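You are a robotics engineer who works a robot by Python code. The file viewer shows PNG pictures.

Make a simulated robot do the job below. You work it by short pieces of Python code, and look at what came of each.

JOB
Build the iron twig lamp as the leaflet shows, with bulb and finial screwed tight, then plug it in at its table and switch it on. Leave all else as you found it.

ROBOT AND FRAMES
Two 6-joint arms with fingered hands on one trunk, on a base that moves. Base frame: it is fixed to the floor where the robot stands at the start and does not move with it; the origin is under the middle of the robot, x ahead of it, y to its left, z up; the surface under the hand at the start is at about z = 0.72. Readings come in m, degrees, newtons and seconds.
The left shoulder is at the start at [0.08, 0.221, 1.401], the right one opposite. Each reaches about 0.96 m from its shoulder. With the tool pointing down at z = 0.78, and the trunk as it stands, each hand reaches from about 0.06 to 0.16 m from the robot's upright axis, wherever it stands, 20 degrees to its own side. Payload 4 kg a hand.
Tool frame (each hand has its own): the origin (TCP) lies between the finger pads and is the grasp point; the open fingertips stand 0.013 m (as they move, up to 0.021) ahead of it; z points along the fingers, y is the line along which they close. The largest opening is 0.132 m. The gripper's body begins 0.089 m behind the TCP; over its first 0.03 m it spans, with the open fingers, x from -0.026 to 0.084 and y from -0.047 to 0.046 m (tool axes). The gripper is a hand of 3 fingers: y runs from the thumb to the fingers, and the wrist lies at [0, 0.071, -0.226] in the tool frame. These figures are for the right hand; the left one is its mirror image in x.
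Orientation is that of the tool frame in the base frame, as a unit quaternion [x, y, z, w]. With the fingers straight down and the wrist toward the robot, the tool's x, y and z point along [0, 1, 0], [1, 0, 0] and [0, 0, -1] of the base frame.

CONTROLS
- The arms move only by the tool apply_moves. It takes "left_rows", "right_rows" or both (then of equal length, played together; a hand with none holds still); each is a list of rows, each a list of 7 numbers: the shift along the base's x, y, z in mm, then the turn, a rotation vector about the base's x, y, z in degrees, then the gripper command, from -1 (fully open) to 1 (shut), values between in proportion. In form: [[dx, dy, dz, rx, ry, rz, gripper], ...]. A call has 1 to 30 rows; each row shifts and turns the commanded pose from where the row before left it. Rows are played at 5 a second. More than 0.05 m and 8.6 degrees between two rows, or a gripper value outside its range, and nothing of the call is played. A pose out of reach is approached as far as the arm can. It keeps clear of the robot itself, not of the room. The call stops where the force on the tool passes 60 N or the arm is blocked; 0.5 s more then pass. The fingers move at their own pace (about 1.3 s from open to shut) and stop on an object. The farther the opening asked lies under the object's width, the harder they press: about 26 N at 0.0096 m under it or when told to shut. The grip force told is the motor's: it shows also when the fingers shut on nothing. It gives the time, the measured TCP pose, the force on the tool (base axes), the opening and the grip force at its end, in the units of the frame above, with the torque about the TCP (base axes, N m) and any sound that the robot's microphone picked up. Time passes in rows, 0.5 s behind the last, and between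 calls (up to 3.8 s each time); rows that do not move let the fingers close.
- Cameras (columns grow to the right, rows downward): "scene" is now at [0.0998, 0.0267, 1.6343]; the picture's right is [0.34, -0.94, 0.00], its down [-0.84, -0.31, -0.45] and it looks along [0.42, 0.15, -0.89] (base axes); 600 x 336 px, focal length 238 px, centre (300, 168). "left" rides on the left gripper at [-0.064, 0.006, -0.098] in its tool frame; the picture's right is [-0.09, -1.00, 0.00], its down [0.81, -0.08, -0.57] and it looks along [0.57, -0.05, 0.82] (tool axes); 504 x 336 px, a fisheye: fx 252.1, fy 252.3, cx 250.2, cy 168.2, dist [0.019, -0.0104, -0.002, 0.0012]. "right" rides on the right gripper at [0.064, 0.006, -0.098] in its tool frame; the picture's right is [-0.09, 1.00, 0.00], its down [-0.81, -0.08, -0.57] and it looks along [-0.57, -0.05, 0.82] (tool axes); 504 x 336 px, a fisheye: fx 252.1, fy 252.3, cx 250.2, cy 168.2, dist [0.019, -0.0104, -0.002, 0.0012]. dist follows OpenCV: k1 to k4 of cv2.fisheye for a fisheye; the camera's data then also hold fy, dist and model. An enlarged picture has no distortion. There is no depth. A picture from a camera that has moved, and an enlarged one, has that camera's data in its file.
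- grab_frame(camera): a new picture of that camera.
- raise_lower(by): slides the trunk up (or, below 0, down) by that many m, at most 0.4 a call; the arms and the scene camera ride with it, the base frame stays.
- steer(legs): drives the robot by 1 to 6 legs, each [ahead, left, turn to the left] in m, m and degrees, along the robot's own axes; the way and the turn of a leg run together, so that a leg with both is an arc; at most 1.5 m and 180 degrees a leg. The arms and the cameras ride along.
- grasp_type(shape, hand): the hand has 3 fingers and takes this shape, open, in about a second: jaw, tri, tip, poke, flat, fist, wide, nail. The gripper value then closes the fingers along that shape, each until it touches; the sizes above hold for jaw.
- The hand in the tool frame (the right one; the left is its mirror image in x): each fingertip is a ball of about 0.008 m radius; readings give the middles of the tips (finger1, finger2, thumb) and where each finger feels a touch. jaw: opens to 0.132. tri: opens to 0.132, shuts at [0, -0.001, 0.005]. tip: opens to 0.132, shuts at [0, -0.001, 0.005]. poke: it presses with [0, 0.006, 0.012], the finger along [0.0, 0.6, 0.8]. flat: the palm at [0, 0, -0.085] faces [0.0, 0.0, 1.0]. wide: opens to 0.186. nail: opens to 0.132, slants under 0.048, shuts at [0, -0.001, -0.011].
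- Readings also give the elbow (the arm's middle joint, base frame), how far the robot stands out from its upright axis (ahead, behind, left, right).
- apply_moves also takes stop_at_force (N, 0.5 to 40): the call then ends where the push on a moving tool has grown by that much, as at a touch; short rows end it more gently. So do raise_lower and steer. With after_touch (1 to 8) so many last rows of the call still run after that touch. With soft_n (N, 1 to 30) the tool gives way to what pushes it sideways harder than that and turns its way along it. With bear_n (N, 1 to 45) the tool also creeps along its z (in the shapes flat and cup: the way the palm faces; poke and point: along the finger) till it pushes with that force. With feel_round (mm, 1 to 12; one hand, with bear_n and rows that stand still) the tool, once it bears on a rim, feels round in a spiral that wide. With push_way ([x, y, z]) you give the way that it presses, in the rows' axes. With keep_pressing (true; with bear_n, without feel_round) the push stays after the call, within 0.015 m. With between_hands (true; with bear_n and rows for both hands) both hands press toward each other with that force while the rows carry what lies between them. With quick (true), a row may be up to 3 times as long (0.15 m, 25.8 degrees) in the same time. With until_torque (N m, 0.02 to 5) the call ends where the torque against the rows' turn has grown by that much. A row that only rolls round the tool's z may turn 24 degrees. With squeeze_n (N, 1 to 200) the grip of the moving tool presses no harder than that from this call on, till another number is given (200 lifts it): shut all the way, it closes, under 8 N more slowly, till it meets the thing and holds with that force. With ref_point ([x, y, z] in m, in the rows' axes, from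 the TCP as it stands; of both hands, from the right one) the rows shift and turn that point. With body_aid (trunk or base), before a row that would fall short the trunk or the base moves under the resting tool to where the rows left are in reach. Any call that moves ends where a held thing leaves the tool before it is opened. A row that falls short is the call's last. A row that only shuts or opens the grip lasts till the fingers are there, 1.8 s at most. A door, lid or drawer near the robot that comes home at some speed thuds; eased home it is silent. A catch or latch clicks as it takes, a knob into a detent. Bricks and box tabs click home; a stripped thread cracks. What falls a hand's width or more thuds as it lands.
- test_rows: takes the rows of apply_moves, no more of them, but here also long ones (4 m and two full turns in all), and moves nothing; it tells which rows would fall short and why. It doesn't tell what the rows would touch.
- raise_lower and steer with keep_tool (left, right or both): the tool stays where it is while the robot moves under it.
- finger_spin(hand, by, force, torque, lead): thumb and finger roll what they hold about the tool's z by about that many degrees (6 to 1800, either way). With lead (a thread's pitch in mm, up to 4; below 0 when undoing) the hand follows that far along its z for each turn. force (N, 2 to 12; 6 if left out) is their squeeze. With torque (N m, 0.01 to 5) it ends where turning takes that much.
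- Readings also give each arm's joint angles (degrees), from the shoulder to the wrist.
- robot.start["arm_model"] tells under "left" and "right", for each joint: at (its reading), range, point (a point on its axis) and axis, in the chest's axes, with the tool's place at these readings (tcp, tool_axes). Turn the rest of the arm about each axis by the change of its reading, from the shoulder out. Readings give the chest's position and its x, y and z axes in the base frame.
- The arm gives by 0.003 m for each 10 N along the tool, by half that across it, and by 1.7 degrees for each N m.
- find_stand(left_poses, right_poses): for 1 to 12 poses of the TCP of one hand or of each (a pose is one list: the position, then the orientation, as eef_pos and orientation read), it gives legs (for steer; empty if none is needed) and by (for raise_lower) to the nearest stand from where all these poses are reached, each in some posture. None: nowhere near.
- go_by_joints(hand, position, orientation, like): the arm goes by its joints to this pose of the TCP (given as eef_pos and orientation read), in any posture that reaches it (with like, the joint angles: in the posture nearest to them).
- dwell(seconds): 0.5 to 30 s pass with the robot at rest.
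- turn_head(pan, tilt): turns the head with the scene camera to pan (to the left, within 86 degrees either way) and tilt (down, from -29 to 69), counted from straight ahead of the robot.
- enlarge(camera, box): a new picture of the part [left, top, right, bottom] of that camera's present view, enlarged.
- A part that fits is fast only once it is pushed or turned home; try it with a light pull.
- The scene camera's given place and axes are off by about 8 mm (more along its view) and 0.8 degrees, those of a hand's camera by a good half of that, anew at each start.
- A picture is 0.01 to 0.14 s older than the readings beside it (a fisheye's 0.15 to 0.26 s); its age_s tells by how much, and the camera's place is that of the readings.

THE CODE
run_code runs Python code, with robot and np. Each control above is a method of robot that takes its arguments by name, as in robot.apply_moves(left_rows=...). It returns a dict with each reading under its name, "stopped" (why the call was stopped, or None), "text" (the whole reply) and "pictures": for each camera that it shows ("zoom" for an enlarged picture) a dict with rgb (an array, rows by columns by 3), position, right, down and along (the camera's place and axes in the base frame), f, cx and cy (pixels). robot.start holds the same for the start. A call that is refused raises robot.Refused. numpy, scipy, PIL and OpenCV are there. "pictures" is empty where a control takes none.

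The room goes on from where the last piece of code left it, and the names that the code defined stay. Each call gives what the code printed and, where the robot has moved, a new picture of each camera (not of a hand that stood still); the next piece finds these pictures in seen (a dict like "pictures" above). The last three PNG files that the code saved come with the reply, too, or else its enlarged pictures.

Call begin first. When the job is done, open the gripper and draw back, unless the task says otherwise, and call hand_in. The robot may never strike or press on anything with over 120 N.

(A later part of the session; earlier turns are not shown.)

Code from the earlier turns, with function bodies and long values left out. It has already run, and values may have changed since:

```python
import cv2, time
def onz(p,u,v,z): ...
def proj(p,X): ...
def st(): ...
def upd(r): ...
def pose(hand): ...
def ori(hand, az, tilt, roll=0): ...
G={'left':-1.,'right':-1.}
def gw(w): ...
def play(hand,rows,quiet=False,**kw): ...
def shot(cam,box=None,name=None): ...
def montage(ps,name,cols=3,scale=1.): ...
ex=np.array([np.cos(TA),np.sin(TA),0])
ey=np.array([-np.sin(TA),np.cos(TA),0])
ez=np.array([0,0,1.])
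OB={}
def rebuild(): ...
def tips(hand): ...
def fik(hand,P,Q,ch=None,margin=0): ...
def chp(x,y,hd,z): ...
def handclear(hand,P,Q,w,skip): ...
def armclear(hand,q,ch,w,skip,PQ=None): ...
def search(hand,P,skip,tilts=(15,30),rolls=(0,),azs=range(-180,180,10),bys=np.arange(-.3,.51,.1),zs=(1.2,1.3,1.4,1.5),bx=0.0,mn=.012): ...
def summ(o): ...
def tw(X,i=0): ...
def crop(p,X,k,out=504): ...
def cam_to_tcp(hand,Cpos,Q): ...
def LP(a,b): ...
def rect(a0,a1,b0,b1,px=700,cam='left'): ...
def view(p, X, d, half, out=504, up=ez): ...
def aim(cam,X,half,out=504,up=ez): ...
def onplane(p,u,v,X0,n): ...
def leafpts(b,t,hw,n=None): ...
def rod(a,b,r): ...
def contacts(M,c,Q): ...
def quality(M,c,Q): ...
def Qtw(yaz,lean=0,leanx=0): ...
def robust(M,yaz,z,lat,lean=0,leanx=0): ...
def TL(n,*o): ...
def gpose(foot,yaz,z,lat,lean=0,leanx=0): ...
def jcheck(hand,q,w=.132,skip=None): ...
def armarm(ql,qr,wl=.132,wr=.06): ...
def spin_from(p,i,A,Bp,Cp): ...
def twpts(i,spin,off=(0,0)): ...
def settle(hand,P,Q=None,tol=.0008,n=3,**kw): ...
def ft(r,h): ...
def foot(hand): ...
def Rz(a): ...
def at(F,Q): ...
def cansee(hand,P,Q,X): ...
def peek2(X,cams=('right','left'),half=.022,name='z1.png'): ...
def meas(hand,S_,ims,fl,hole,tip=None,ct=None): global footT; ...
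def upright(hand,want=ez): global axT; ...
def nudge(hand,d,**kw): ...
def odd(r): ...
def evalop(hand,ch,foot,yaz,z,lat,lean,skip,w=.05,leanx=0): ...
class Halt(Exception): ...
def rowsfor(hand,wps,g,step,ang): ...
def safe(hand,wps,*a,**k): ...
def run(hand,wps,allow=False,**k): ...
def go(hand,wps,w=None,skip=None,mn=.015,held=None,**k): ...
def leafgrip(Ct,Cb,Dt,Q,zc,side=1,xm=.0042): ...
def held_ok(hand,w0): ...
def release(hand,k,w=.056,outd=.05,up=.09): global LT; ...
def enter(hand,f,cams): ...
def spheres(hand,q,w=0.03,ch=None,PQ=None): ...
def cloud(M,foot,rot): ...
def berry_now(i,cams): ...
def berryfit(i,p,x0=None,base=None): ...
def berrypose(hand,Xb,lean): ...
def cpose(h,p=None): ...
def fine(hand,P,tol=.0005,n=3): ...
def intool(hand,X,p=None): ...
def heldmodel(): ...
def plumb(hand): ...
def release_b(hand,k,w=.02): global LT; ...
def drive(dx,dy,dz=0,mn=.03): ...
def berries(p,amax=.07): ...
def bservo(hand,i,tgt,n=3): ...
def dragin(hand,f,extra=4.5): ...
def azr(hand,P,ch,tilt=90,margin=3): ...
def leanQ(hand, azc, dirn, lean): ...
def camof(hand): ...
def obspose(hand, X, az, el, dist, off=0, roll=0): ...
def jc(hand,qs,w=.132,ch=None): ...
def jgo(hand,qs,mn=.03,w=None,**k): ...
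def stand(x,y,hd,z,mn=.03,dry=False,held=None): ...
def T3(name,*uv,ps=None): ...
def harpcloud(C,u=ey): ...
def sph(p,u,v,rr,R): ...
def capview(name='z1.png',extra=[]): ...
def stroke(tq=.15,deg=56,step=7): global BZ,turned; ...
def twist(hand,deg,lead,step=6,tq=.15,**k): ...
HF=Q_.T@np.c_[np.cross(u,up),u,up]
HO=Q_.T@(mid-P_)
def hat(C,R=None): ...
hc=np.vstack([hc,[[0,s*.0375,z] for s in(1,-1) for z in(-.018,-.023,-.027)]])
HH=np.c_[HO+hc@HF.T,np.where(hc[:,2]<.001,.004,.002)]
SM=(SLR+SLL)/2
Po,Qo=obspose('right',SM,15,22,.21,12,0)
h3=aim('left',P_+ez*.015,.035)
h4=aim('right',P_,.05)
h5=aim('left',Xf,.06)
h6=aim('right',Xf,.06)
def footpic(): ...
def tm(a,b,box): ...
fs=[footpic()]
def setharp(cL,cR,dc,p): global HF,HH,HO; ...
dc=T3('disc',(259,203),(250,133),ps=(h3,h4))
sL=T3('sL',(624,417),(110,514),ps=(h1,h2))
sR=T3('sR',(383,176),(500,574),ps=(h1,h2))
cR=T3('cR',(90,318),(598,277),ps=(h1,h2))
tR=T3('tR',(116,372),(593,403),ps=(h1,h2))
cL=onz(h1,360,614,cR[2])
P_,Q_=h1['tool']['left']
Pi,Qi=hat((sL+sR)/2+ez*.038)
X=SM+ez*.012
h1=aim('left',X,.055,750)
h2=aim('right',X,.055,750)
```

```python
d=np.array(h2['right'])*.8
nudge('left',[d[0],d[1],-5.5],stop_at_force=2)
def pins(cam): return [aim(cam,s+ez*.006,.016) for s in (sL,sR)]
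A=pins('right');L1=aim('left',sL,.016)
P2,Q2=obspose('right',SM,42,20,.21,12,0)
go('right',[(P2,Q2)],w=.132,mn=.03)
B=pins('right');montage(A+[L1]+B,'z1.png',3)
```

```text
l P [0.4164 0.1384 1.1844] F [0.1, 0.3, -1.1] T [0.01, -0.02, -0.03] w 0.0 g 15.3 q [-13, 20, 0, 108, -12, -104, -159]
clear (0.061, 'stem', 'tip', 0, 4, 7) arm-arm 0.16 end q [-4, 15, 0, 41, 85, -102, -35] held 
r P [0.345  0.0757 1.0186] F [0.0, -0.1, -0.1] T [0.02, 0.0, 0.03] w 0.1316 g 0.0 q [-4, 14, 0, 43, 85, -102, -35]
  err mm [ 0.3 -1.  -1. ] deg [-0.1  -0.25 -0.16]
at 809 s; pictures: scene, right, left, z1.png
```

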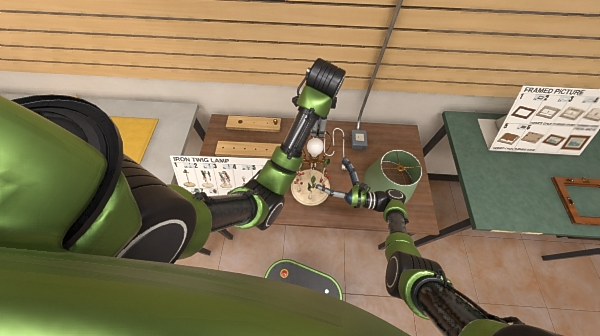

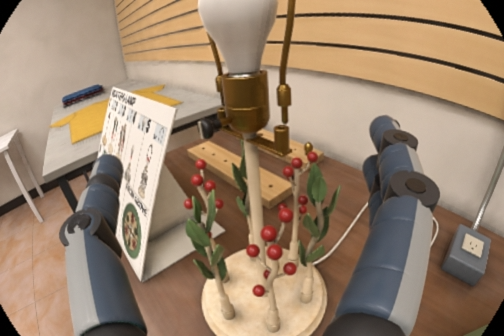

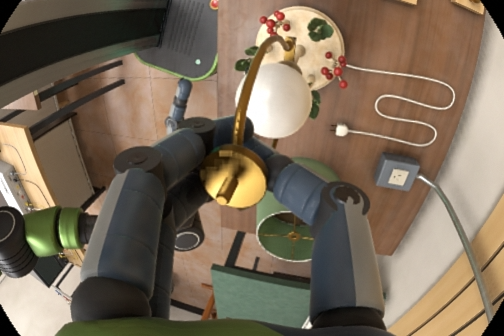

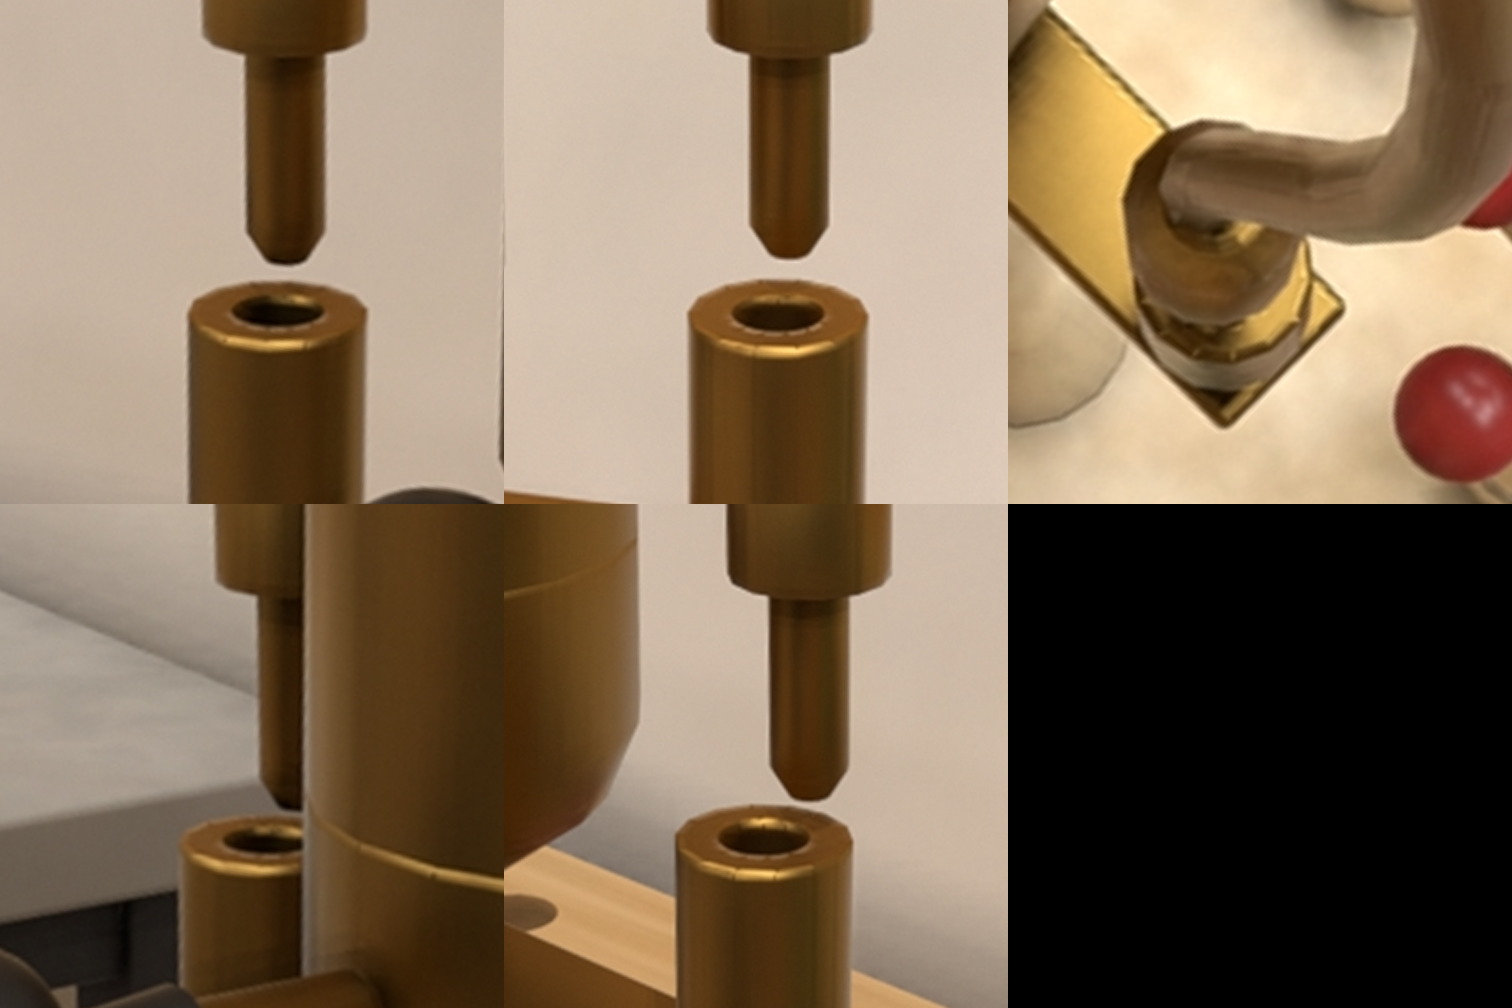

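```python
def solve2(pa,da,pb,db,sc=15.75):
    M=np.array([pa['right'][:2],pb['right'][:2]]);return np.linalg.solve(M,np.array([da,db])/sc)
oL=solve2(A[0],8,B[0],29);oR=solve2(A[1],11,B[1],45);print(oL,oR,'ex',oL@ex[:2],oR@ex[:2],'ey',oL@ey[:2],oR@ey[:2])
o=(oL+oR)/2
nudge('left',[-o[0],-o[1],0],stop_at_force=2)
B=pins('right');L1=aim('left',sL,.016)
P3,Q3=obspose('right',SM,5,20,.21,12,0)
go('right',[(Po,Qo),(P3,Q3)],w=.132,mn=.03)
A=pins('right');montage(A+[L1]+B,'z1.png',3)
```

```text
[3.2946 1.1038] [ 4.5974 -0.1297] ex 3.1276771785955044 4.576566889802273 ey 1.5135330046290636 0.4555210094434821
l P [0.4111 0.1372 1.1846] F [1.3, 0.3, -1.0] T [-0.04, 0.0, 0.01] w 0.0 g 15.8 q [-13, 19, 0, 109, -13, -105, -159]
clear (0.061, 'stem', 'tip', 0, 1, 7) arm-arm 0.144 end q [-32, -10, 0, 72, 123, -48, -44] held 
r P [0.3236 0.1344 1.0194] F [1.0, 0.7, 1.0] T [0.0, -0.01, 0.01] w 0.1316 g 0.0 q [-32, -10, 0, 72, 123, -48, -44]
  err mm [-0.3  0.3 -0.2] deg [-0.21  0.07 -0.06]
at 812 s; pictures: scene, right, left, z1.png
```

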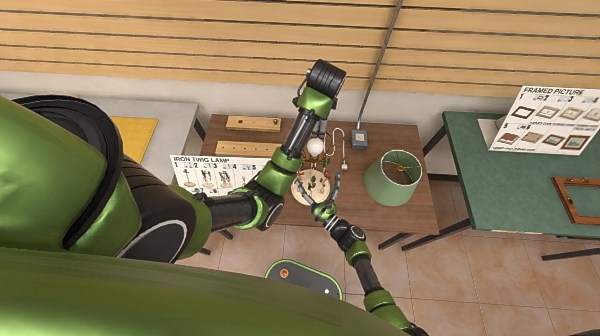

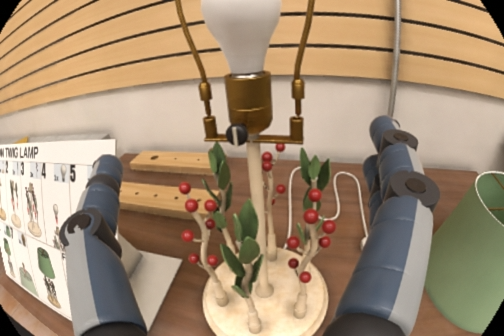

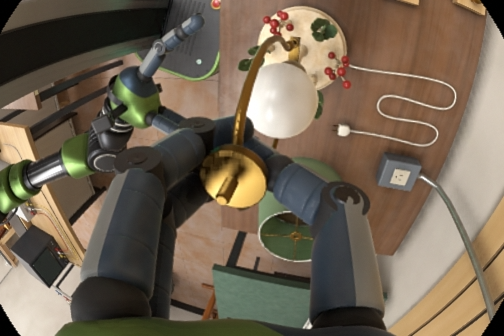

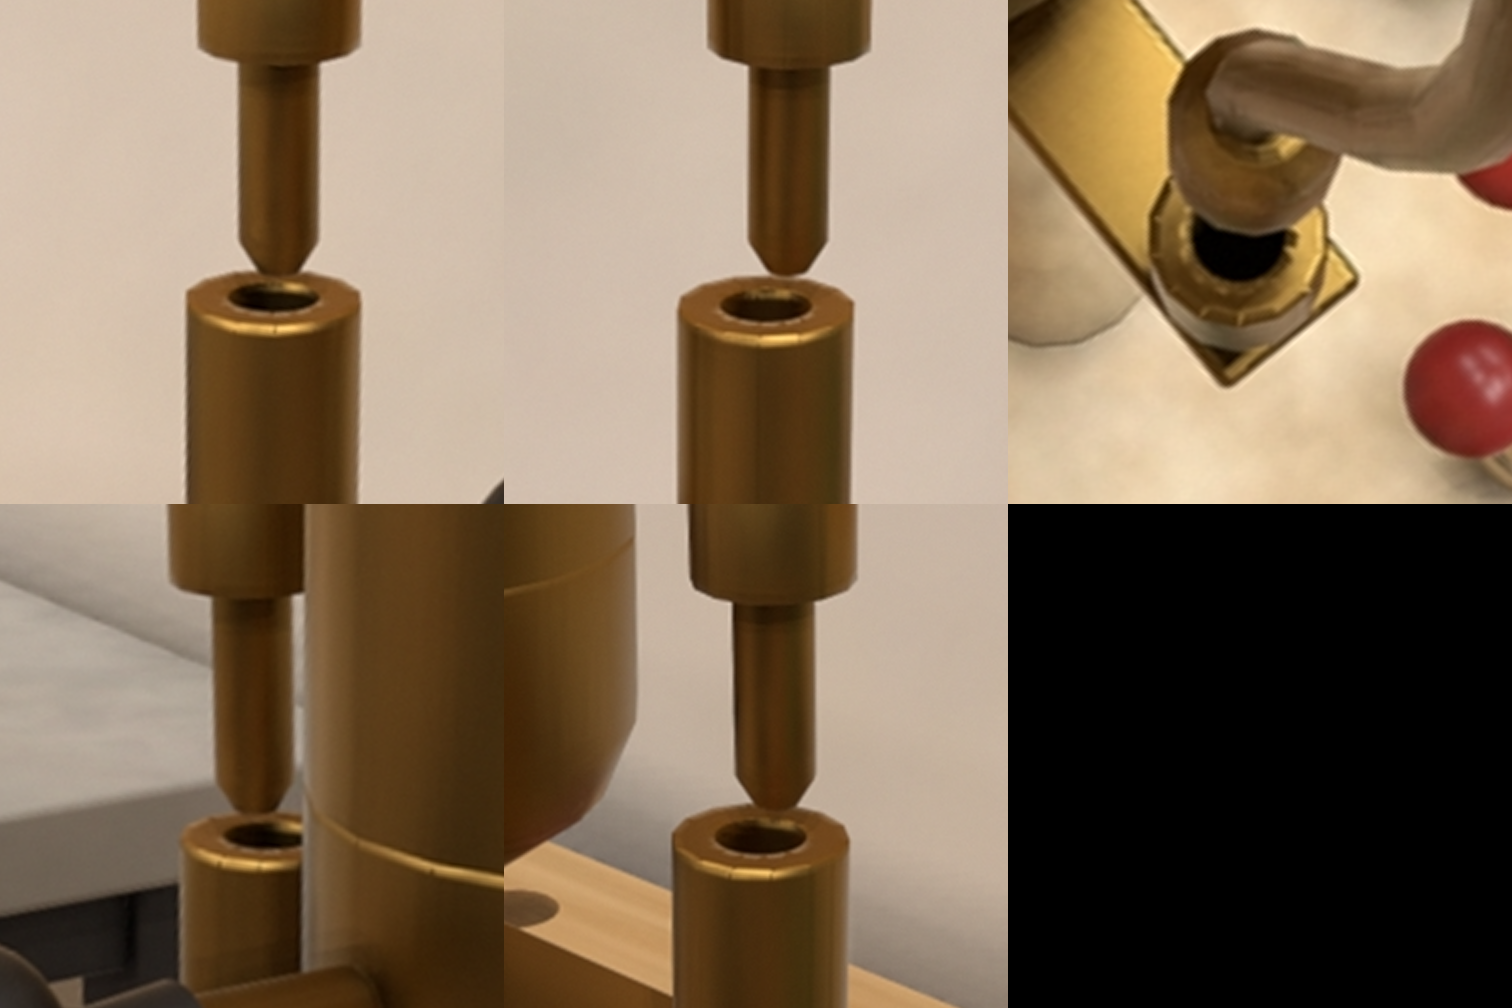

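```python
oL=solve2(A[0],5,B[0],-15);oR=solve2(A[1],24,B[1],15);print(oL,oR,'ex',oL@ex[:2],oR@ex[:2],'ey',oL@ey[:2],oR@ey[:2])
o=(oL+oR)/2;yaw=np.degrees(((oL-oR)@ex[:2])/75.5);print(o,yaw)
P_,Q_=pose('left');ref=Q_@(HO+HF@[0,0,-.028])
r=play('left',[[-o[0]*.8,-o[1]*.8,0,0,0,yaw*.9,1]]+[[0,0,0,0,0,0,1]]*2,stop_at_force=2,ref_point=[float(x) for x in ref])
A=pins('right');L1=aim('left',sL,.016)
go('right',[(Po,Qo),(P2,Q2)],w=.132,mn=.03)
B=pins('right');montage(A+[L1]+B,'z1.png',3)
```

```text
[-2.0437 -0.9734] [-0.4233 -1.4995] ex -1.9034844096476196 -0.2293794949162453 ey -1.2251640244850828 -1.541159212784139
[-1.2335 -1.2364] -1.27045226591015
l P [0.4135 0.139  1.1837] F [0.4, 0.8, -0.3] T [-0.01, 0.0, -0.01] w 0.0 g 16.1 q [-13, 20, 0, 109, -12, -104, -160]
clear (0.06, 'stem', 'tip', 1, 5, 7) arm-arm 0.154 end q [-5, 16, 0, 40, 85, -102, -36] held 
r P [0.3442 0.0759 1.0193] F [-0.3, 0.0, 0.4] T [-0.01, 0.01, -0.01] w 0.1316 g 0.1 q [-4, 14, 0, 43, 85, -102, -35]
  err mm [-0.5 -0.8 -0.3] deg [ 0.2  -0.14  0.05]
at 815 s; pictures: scene, right, z1.png
```

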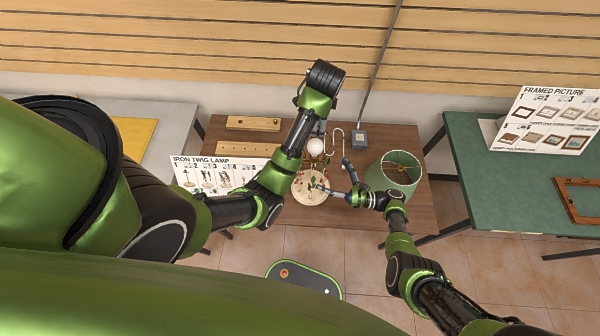

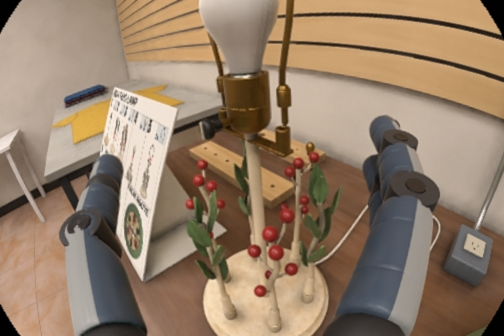

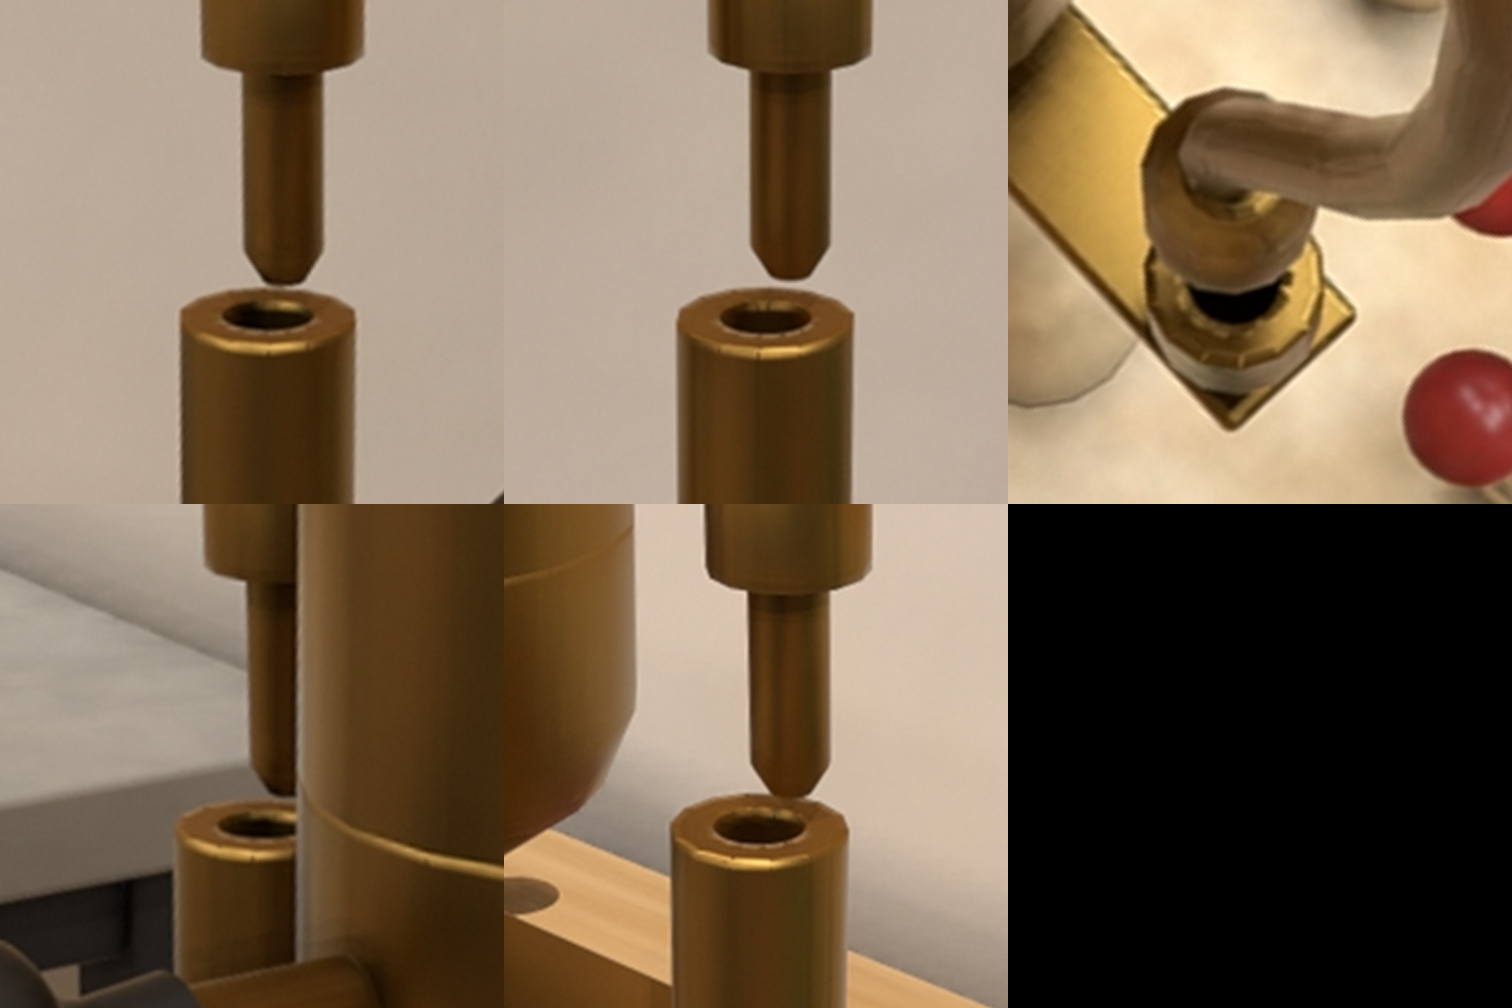

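```python
oL=solve2(A[0],15,B[0],24);oR=solve2(A[1],25,B[1],31);o=(oL+oR)/2;print(oL,oR)
nudge('left',[-o[0]*.85,-o[1]*.85,0],stop_at_force=2)
B=pins('right');L1=aim('left',sL,.016);montage(B+[L1],'z1.png',3)
```

```text
[ 1.5561 -0.5069] [ 1.0735 -1.6551]
l P [0.4114 0.1381 1.1842] F [-0.5, 0.6, -0.9] T [-0.01, 0.02, -0.03] w 0.0 g 16.1 q [-13, 19, 0, 110, -12, -104, -160]
at 816 s; pictures: scene, z1.png
```

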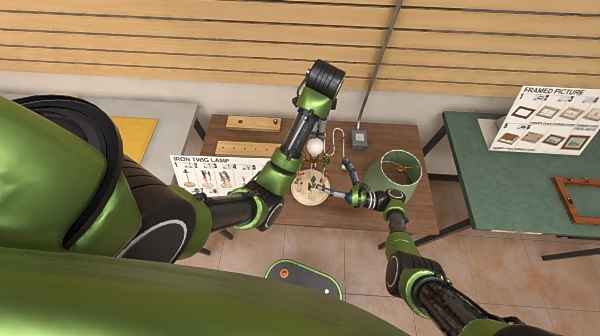

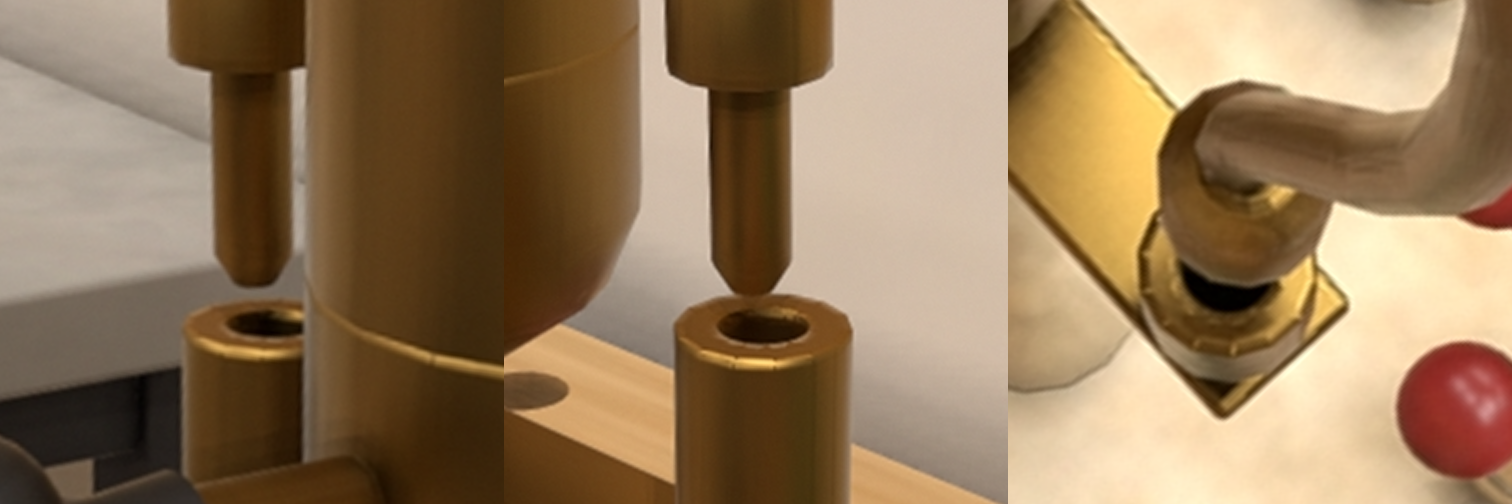

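```python
d=np.array(B[1]['right'])*.3
r=play('left',[[d[0]/2,d[1]/2,-.6,0,0,0,1]]*2+[[0,0,-.6,0,0,0,1]]*6,stop_at_force=2);odd(r)
B=pins('right');L1=aim('left',sL,.016);montage(B+[L1],'z1.png',3)
```

```text
l P [0.4135 0.1388 1.1814] F [0.7, -0.1, -0.7] T [-0.01, 0.01, -0.02] w 0.0 g 16.1 q [-13, 19, 0, 109, -12, -104, -160]
at 817 s; pictures: scene, left, z1.png
```

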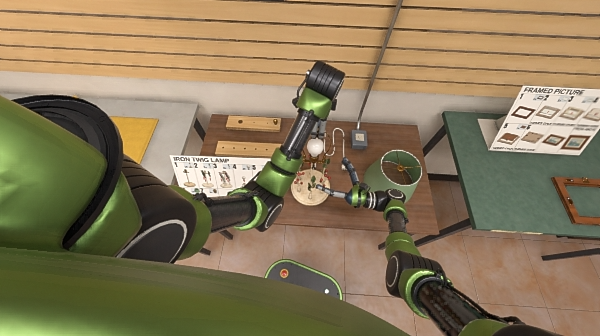

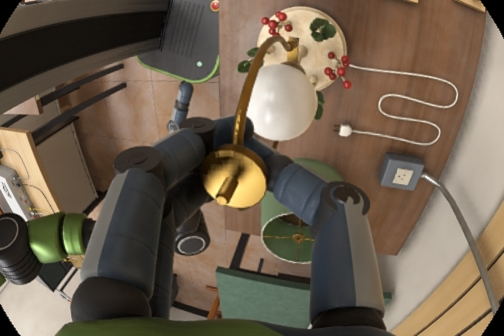

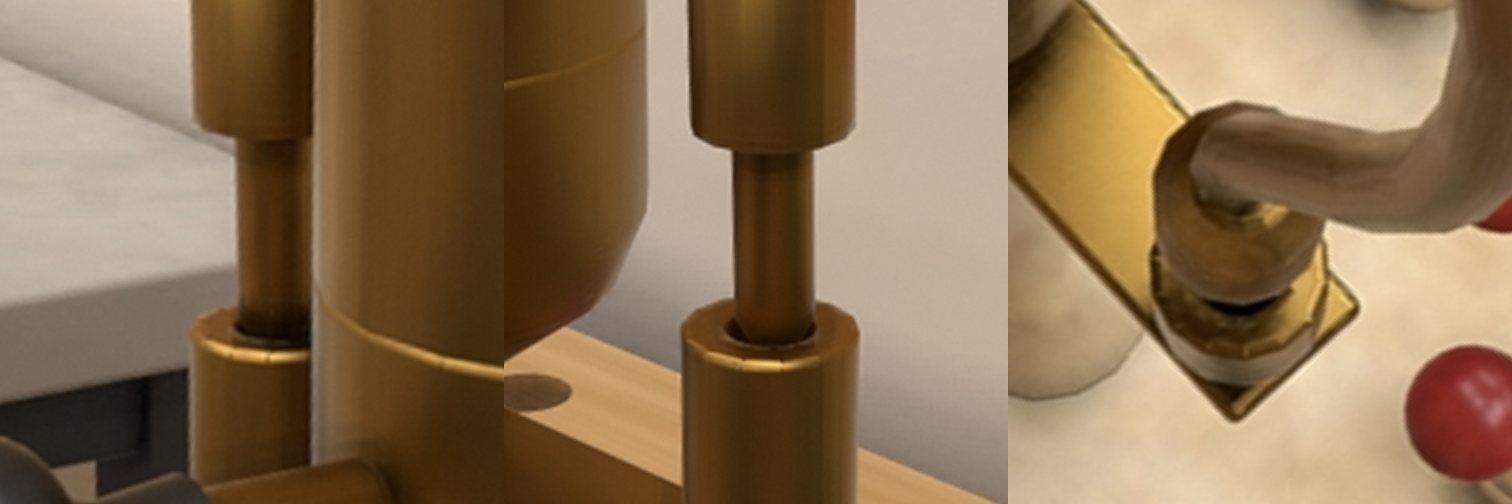

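```python
r=play('left',[[0,0,-.7,0,0,0,1]]*20,stop_at_force=5);odd(r);print(r['left_fingertips'],r.get('left_touch'))
B=pins('right');L1=aim('left',sL,.016);montage(B+[L1],'z1.png',3)
```

```text
l P [0.4117 0.1383 1.1663] F [0.2, 0.3, -0.2] T [0.03, -0.02, 0.01] w 0.0 g 16.2 q [-13, 18, 0, 108, -12, -102, -159]
[[-0.0125, 0.004, 0.0027], [0.0119, 0.0024, 0.0032], [-0.0002, -0.0024, 0.001]] None
at 822 s; pictures: scene, left, z1.png
```

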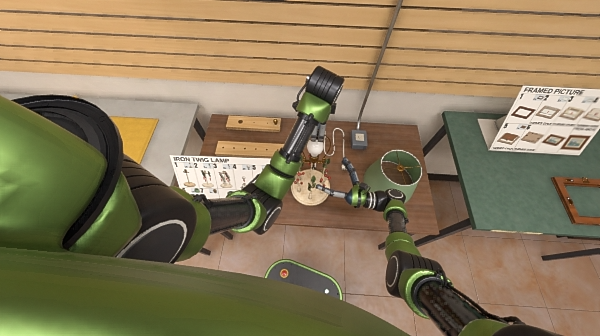

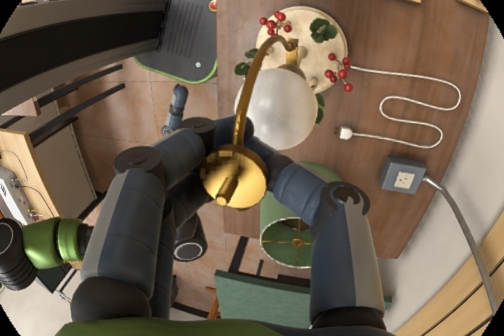

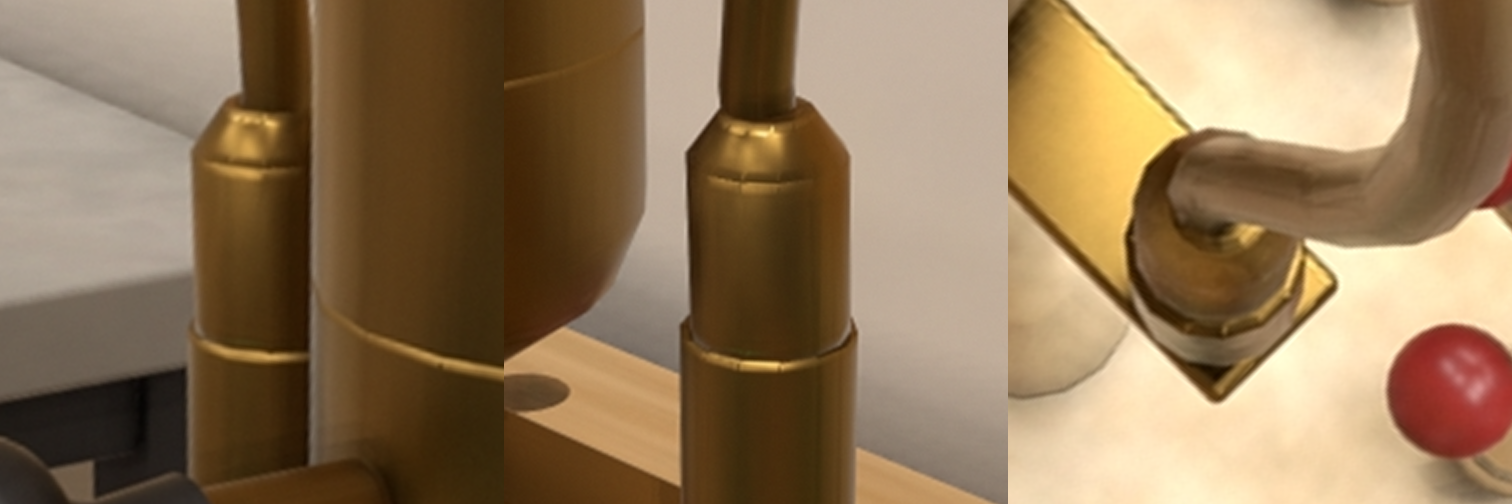

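```python
r=play('left',[[0,0,0,0,0,0,gw(w)] for w in (.005,.015,.03,.045,.06,.07,.07)],stop_at_force=3);odd(r);print(r['left_fingertips'],r.get('left_touch'))
HCn=(sL+sR)/2+ez*.0145;OB['harp']=harpcloud(HCn);rebuild()
P_,Q_=pose('left')
r=go('left',[(P_+ez*.04+ex*.004,Q_),(P_+ez*.065+ex*.004,ori('left',88,90))],w=.07,mn=.002,step=.008,ang=3,stop_at_force=3)
HPn=HCn+ez*.168
P4,Q4=obspose('right',HPn,35,15,.22,10,0);print(P4)
go('right',[(pose('right')[0]+np.array([-.02,-.015,.08]),Q2),(P4,Q4)],w=.132,mn=.03)
h1=aim('left',HPn,.035);h2=aim('right',HPn,.035);h3=aim('right',HCn+ez*.08,.12);montage([h1,h2,h3],'z1.png',3)
```

```text
l P [0.4125 0.1388 1.1653] F [-0.3, 0.8, 0.5] T [-0.02, -0.01, -0.03] w 0.0695 g 0.0 q [-13, 18, 0, 108, -12, -102, -159]
[[-0.0124, 0.0438, 0.0057], [0.0122, 0.0425, 0.0057], [0.0003, -0.0437, 0.0043]] None
clear (0.015, 'harp', 'tip', 0, 2, 3) arm-arm 0.16 end q [-16, 18, 0, 119, -25, -102, -153] held 
l P [0.4169 0.1385 1.2314] F [0.2, 0.1, -0.4] T [-0.02, 0.01, -0.02] w 0.0696 g 0.1 q [-17, 18, 0, 120, -25, -103, -153]
  err mm [0.4 0.2 1.1] deg [-0.49  0.01  0.06]
[0.3279 0.0817 1.1988]
clear (0.064, 'harp', 'tip', 0, 1, 6) arm-arm 0.068 end q [-6, -3, 0, 92, 97, -95, -7] held 
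r P [0.3285 0.0826 1.1987] F [0.3, 0.1, 0.0] T [-0.04, -0.03, 0.03] w 0.1316 g 0.0 q [-6, -4, 0, 94, 98, -95, -6]
  err mm [ 0.6  0.9 -0.1] deg [-0.02  0.3   0.03]
at 831 s; pictures: scene, right, left, z1.png
```

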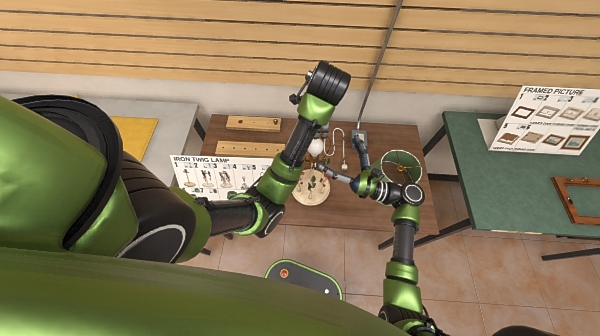

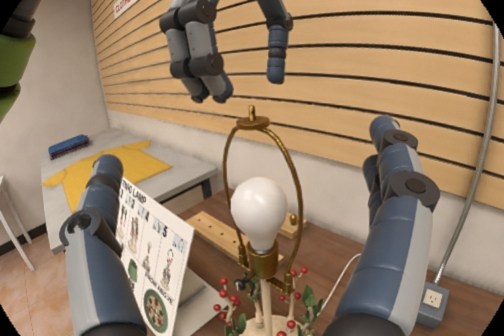

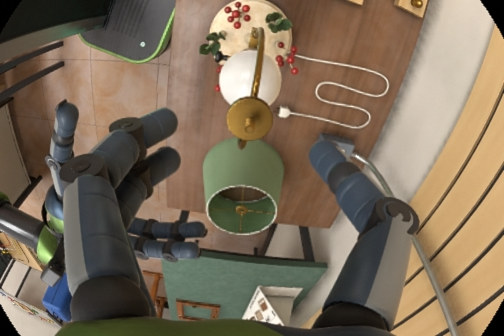

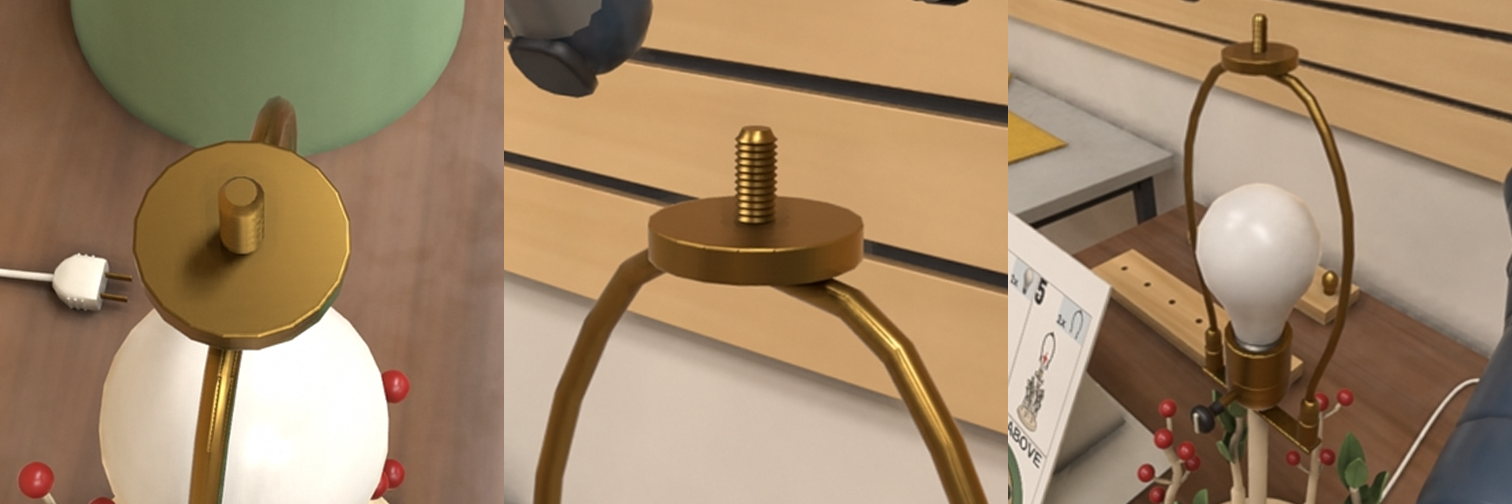

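```python
DT=T3('disc top',(241,237),(252,219),ps=(h1,h2));STT=T3('stud top',(241,191),(252,129),ps=(h1,h2));print(DT-HCn,STT-DT)
P_,Q_=pose('left');go('left',[(P_+ez*.01,Q_)],w=.07,mn=.005)
r=upd(robot.grasp_type(shape='poke',hand='left'));odd(r);print(r['left_fingertips'],r['left_width']);G['left']=-1
h1=aim('left',STT+ez*.01,.05);h2=aim('right',STT+ez*.02,.05);montage([h1,h2],'z1.png',3)
```

```text
disc top [0.4185 0.1372 1.1925] [0.5 0.5]
stud top [0.4183 0.1369 1.2053] [0.6 0.6]
[0.0012 0.0003 0.1726] [-0.0002 -0.0003  0.0128]
clear (0.047, 'harp', 'tip', 0, 1, 1) arm-arm 0.075 end q [-16, 19, 0, 119, -24, -104, -154] held 
l P [0.4149 0.1392 1.2405] F [-0.3, -0.4, 0.4] T [-0.03, -0.02, -0.01] w 0.0696 g 0.1 q [-17, 18, 0, 120, -25, -104, -154]
  err mm [-1.8  0.5 -0.9] deg [0. 0. 0.]
[[-0.0125, 0.013, -0.02], [0.0125, 0.0119, -0.0205], [0.0002, 0.0249, -0.0126]] 0.0
at 833 s; pictures: scene, left, z1.png
```

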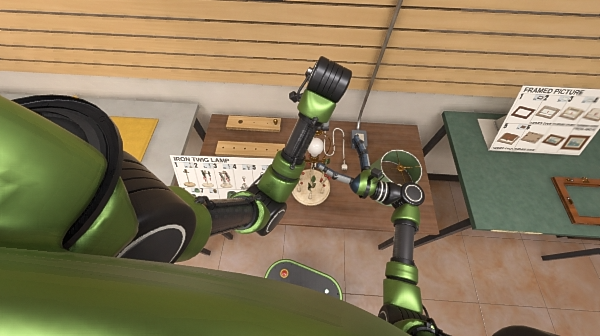

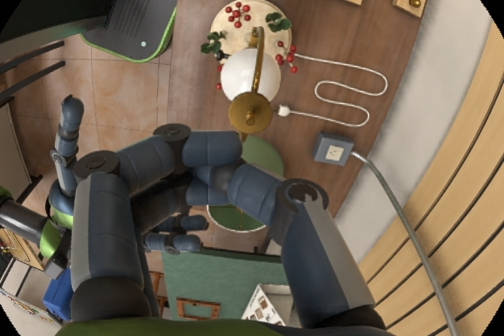

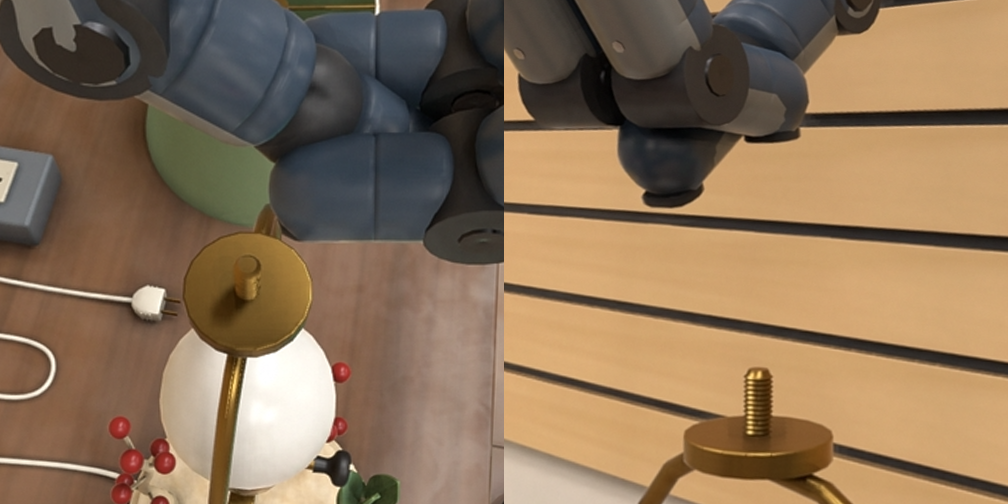

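```python
r=play('left',[[0,0,0,0,0,0,-1]]*4);odd(r);print(r['left_fingertips'],r['left_shape'])
h1=aim('left',STT+ez*.01,.05);h2=aim('right',STT+ez*.02,.05);montage([h1,h2],'z1.png',3)
```

```text
l P [0.4147 0.1392 1.2404] F [0.0, -0.4, 0.6] T [0.02, 0.0, 0.0] w 0.0 g 0.1 q [-17, 18, 0, 120, -25, -104, -154]
[[-0.0121, 0.0135, -0.0207], [0.0109, 0.0133, -0.0208], [0.0002, 0.0262, -0.0122]] poke
at 834 s; pictures: scene, z1.png
```

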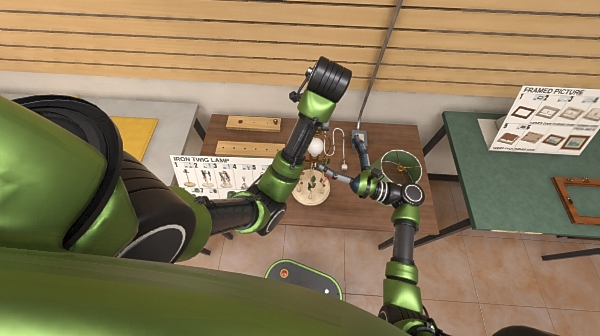

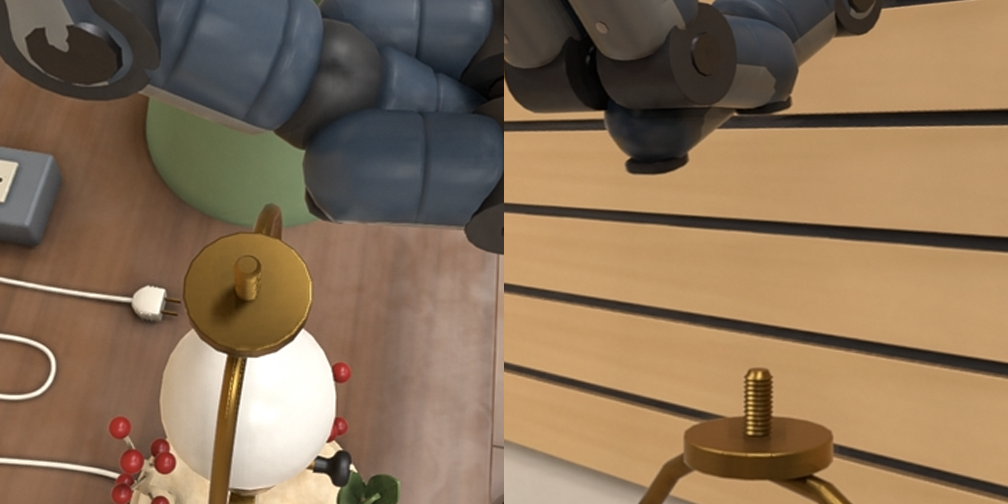

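```python
r=upd(robot.grasp_type(shape='jaw',hand='left'));odd(r);G['left']=-1;print(r['left_fingertips'])
r=play('left',[[0,0,0,0,0,0,gw(.011)]]*8);print(r['left_fingertips'])
Qd=ori('left',88,90)
go('left',[(DT+ez*.034+Qd@np.array([0,-.0005,0]),Qd)],w=.011,mn=.002,step=.006,stop_at_force=2)
h1=aim('left',DT+ez*.01,.035);h2=aim('right',DT+ez*.01,.035);montage([h1,h2],'z1.png',3)
print([proj(h1,t).round() for t in tips('left')],[proj(h2,t).round() for t in tips('left')],proj(h1,STT),proj(h2,STT))
```

```text
[[-0.0125, 0.0691, 0.0064], [0.0116, 0.0704, 0.0073], [-0.0002, -0.0667, 0.0061]]
l P [0.4147 0.1392 1.2404] F [0.3, -1.0, 0.4] T [0.01, 0.01, -0.02] w 0.0106 g 0.0 q [-17, 18, 0, 120, -25, -104, -154]
[[-0.0122, 0.0133, 0.0051], [0.0113, 0.0141, 0.0047], [-0.0001, -0.0134, 0.0041]]
clear (0.017, 'harp', 'tip', 0, 1, 1) arm-arm 0.081 end q [-16, 18, 0, 118, -24, -101, -153] held 
l P [0.4196 0.1363 1.2257] F [-0.3, 0.1, -0.5] T [-0.01, 0.01, 0.02] w 0.0107 g 0.1 q [-17, 18, 0, 118, -25, -102, -153]
  err mm [ 0.6 -0.9 -0.8] deg [ 0.16 -0.    0.06]
[array([354., 272.]), array([353., 104.]), array([134., 179.])] [array([130., 124.]), array([263., 136.]), array([320., 107.])] [253.1992 241.1517] [252.9056 232.5178]
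at 840 s; pictures: scene, left, z1.png
```

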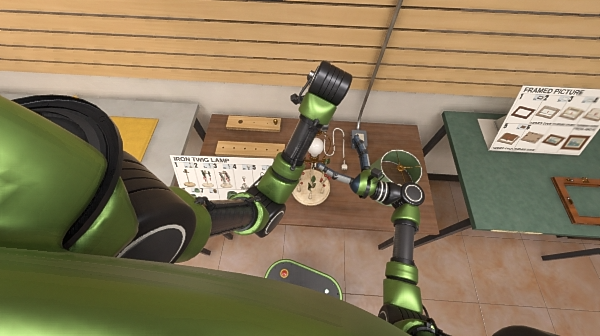

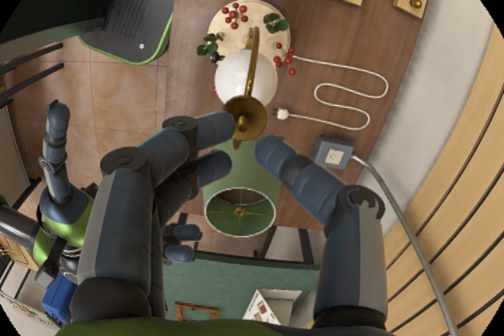

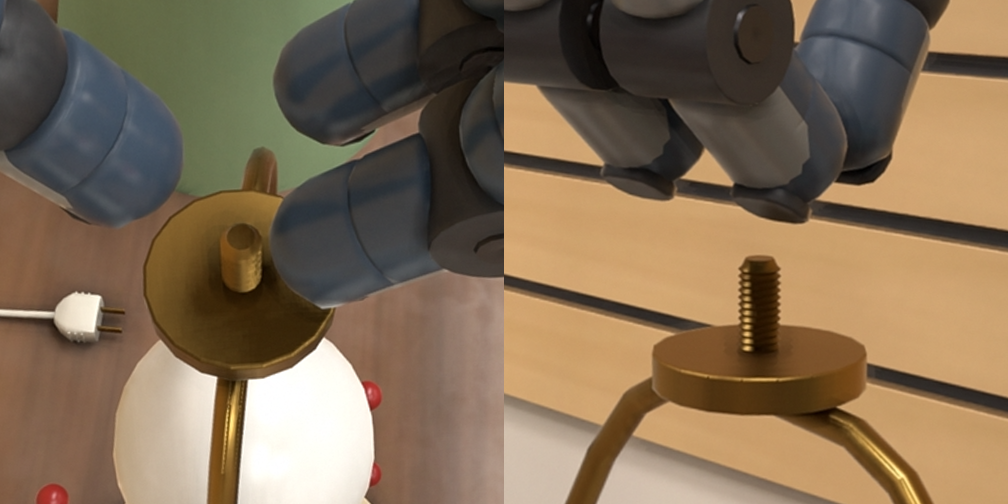

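```python
nudge('left',[-1.2,2.8,0])
g=gw(.011)
r=play('left',[[0,0,-2,0,0,0,g]]*7+[[0,0,-.7,0,0,0,g]]*20,stop_at_force=9);odd(r);print(r['left_fingertips'],r.get('left_touch'))
h1=aim('left',DT+ez*.0,.035);h2=aim('right',DT+ez*.0,.035);h3=aim('right',SM,.06);montage([h1,h2,h3],'z1.png',3)
```

```text
l P [0.4202 0.1389 1.2264] F [0.0, 0.4, 0.9] T [-0.01, -0.01, 0.01] w 0.0107 g 0.0 q [-17, 17, 0, 119, -25, -102, -153]
l P [0.4194 0.1389 1.2056] F [0.4, 0.2, 3.4] T [-0.01, 0.03, 0.01] w 0.0114 g 0.1 q [-16, 16, 0, 117, -24, -99, -152]
STOPPED: stopped in row 26 (left hand): the force on the tool changed by as much as was asked; the commanded pose now lies on the row's line, as far along as the tool got
heard snap
   ! ['heard: snap', "stopped in row 26 (left hand): the force on the tool changed by as much as was asked; the commanded pose now lies on the row's line, as far along as the tool got"]
[[-0.0124, 0.014, 0.0054], [0.0113, 0.0141, 0.0047], [-0.0001, -0.0149, 0.0048]] [[-0.0073, 0.0118, 0.0136], [0.0083, 0.0118, 0.0146], None]
at 846 s; pictures: scene, left, z1.png
```

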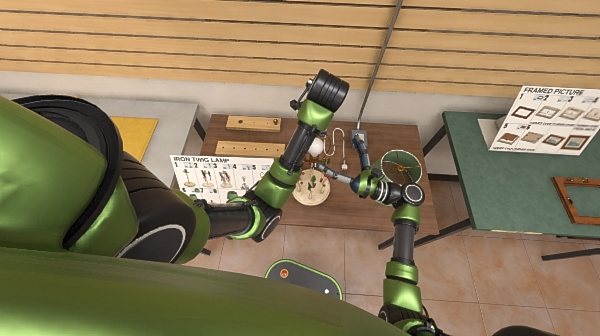

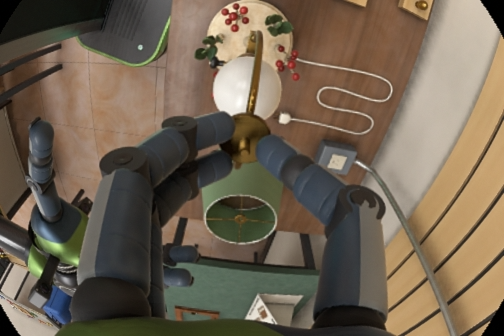

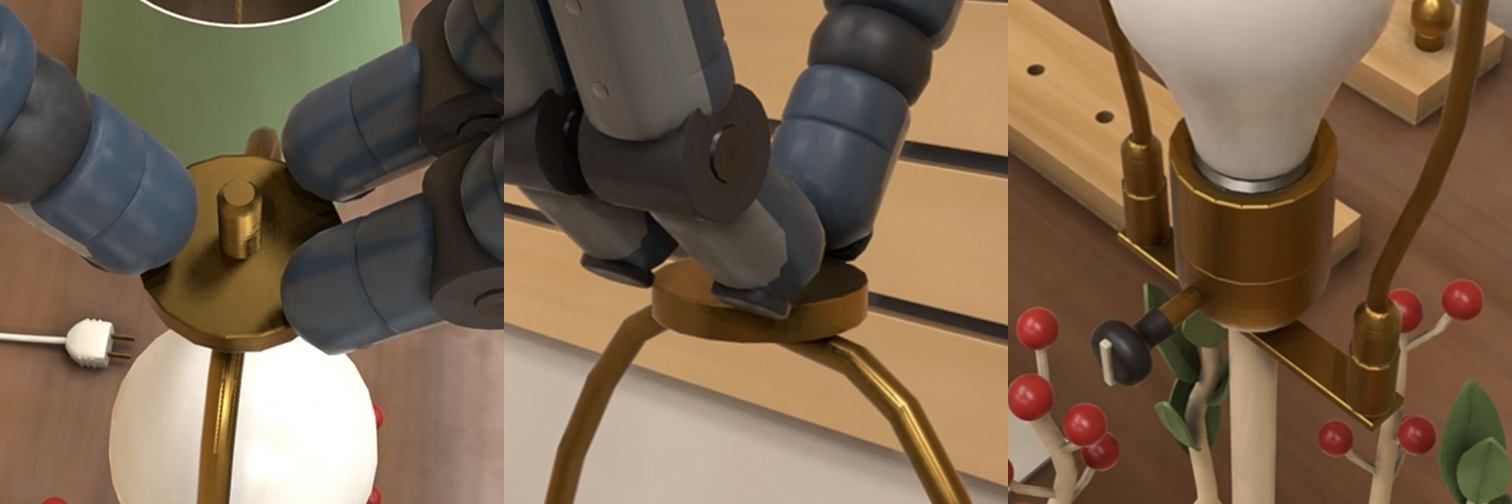

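```python
r=play('left',[[0,0,-.5,0,0,0,g]]*14,stop_at_force=9);odd(r)
r=play('left',[[0,0,5,0,0,0,g]]*8);odd(r)
h1=aim('left',DT,.035);h2=aim('right',DT,.035);h3=aim('right',SM,.06);montage([h1,h2,h3],'z1.png',3)
```

```text
l P [0.4209 0.1392 1.2066] F [1.5, 1.2, 4.2] T [0.01, 0.05, -0.01] w 0.0098 g 0.1 q [-16, 16, 0, 117, -24, -99, -152]
STOPPED: stopped in row 11 (left hand): the force on the tool changed by as much as was asked; the commanded pose now lies on the row's line, as far along as the tool got
   ! ["stopped in row 11 (left hand): the force on the tool changed by as much as was asked; the commanded pose now lies on the row's line, as far along as the tool got"]
l P [0.419  0.1383 1.2448] F [0.3, -0.4, 0.1] T [-0.02, -0.04, -0.01] w 0.0117 g 0.1 q [-16, 19, 0, 120, -25, -105, -155]
at 851 s; pictures: scene, left, z1.png
```

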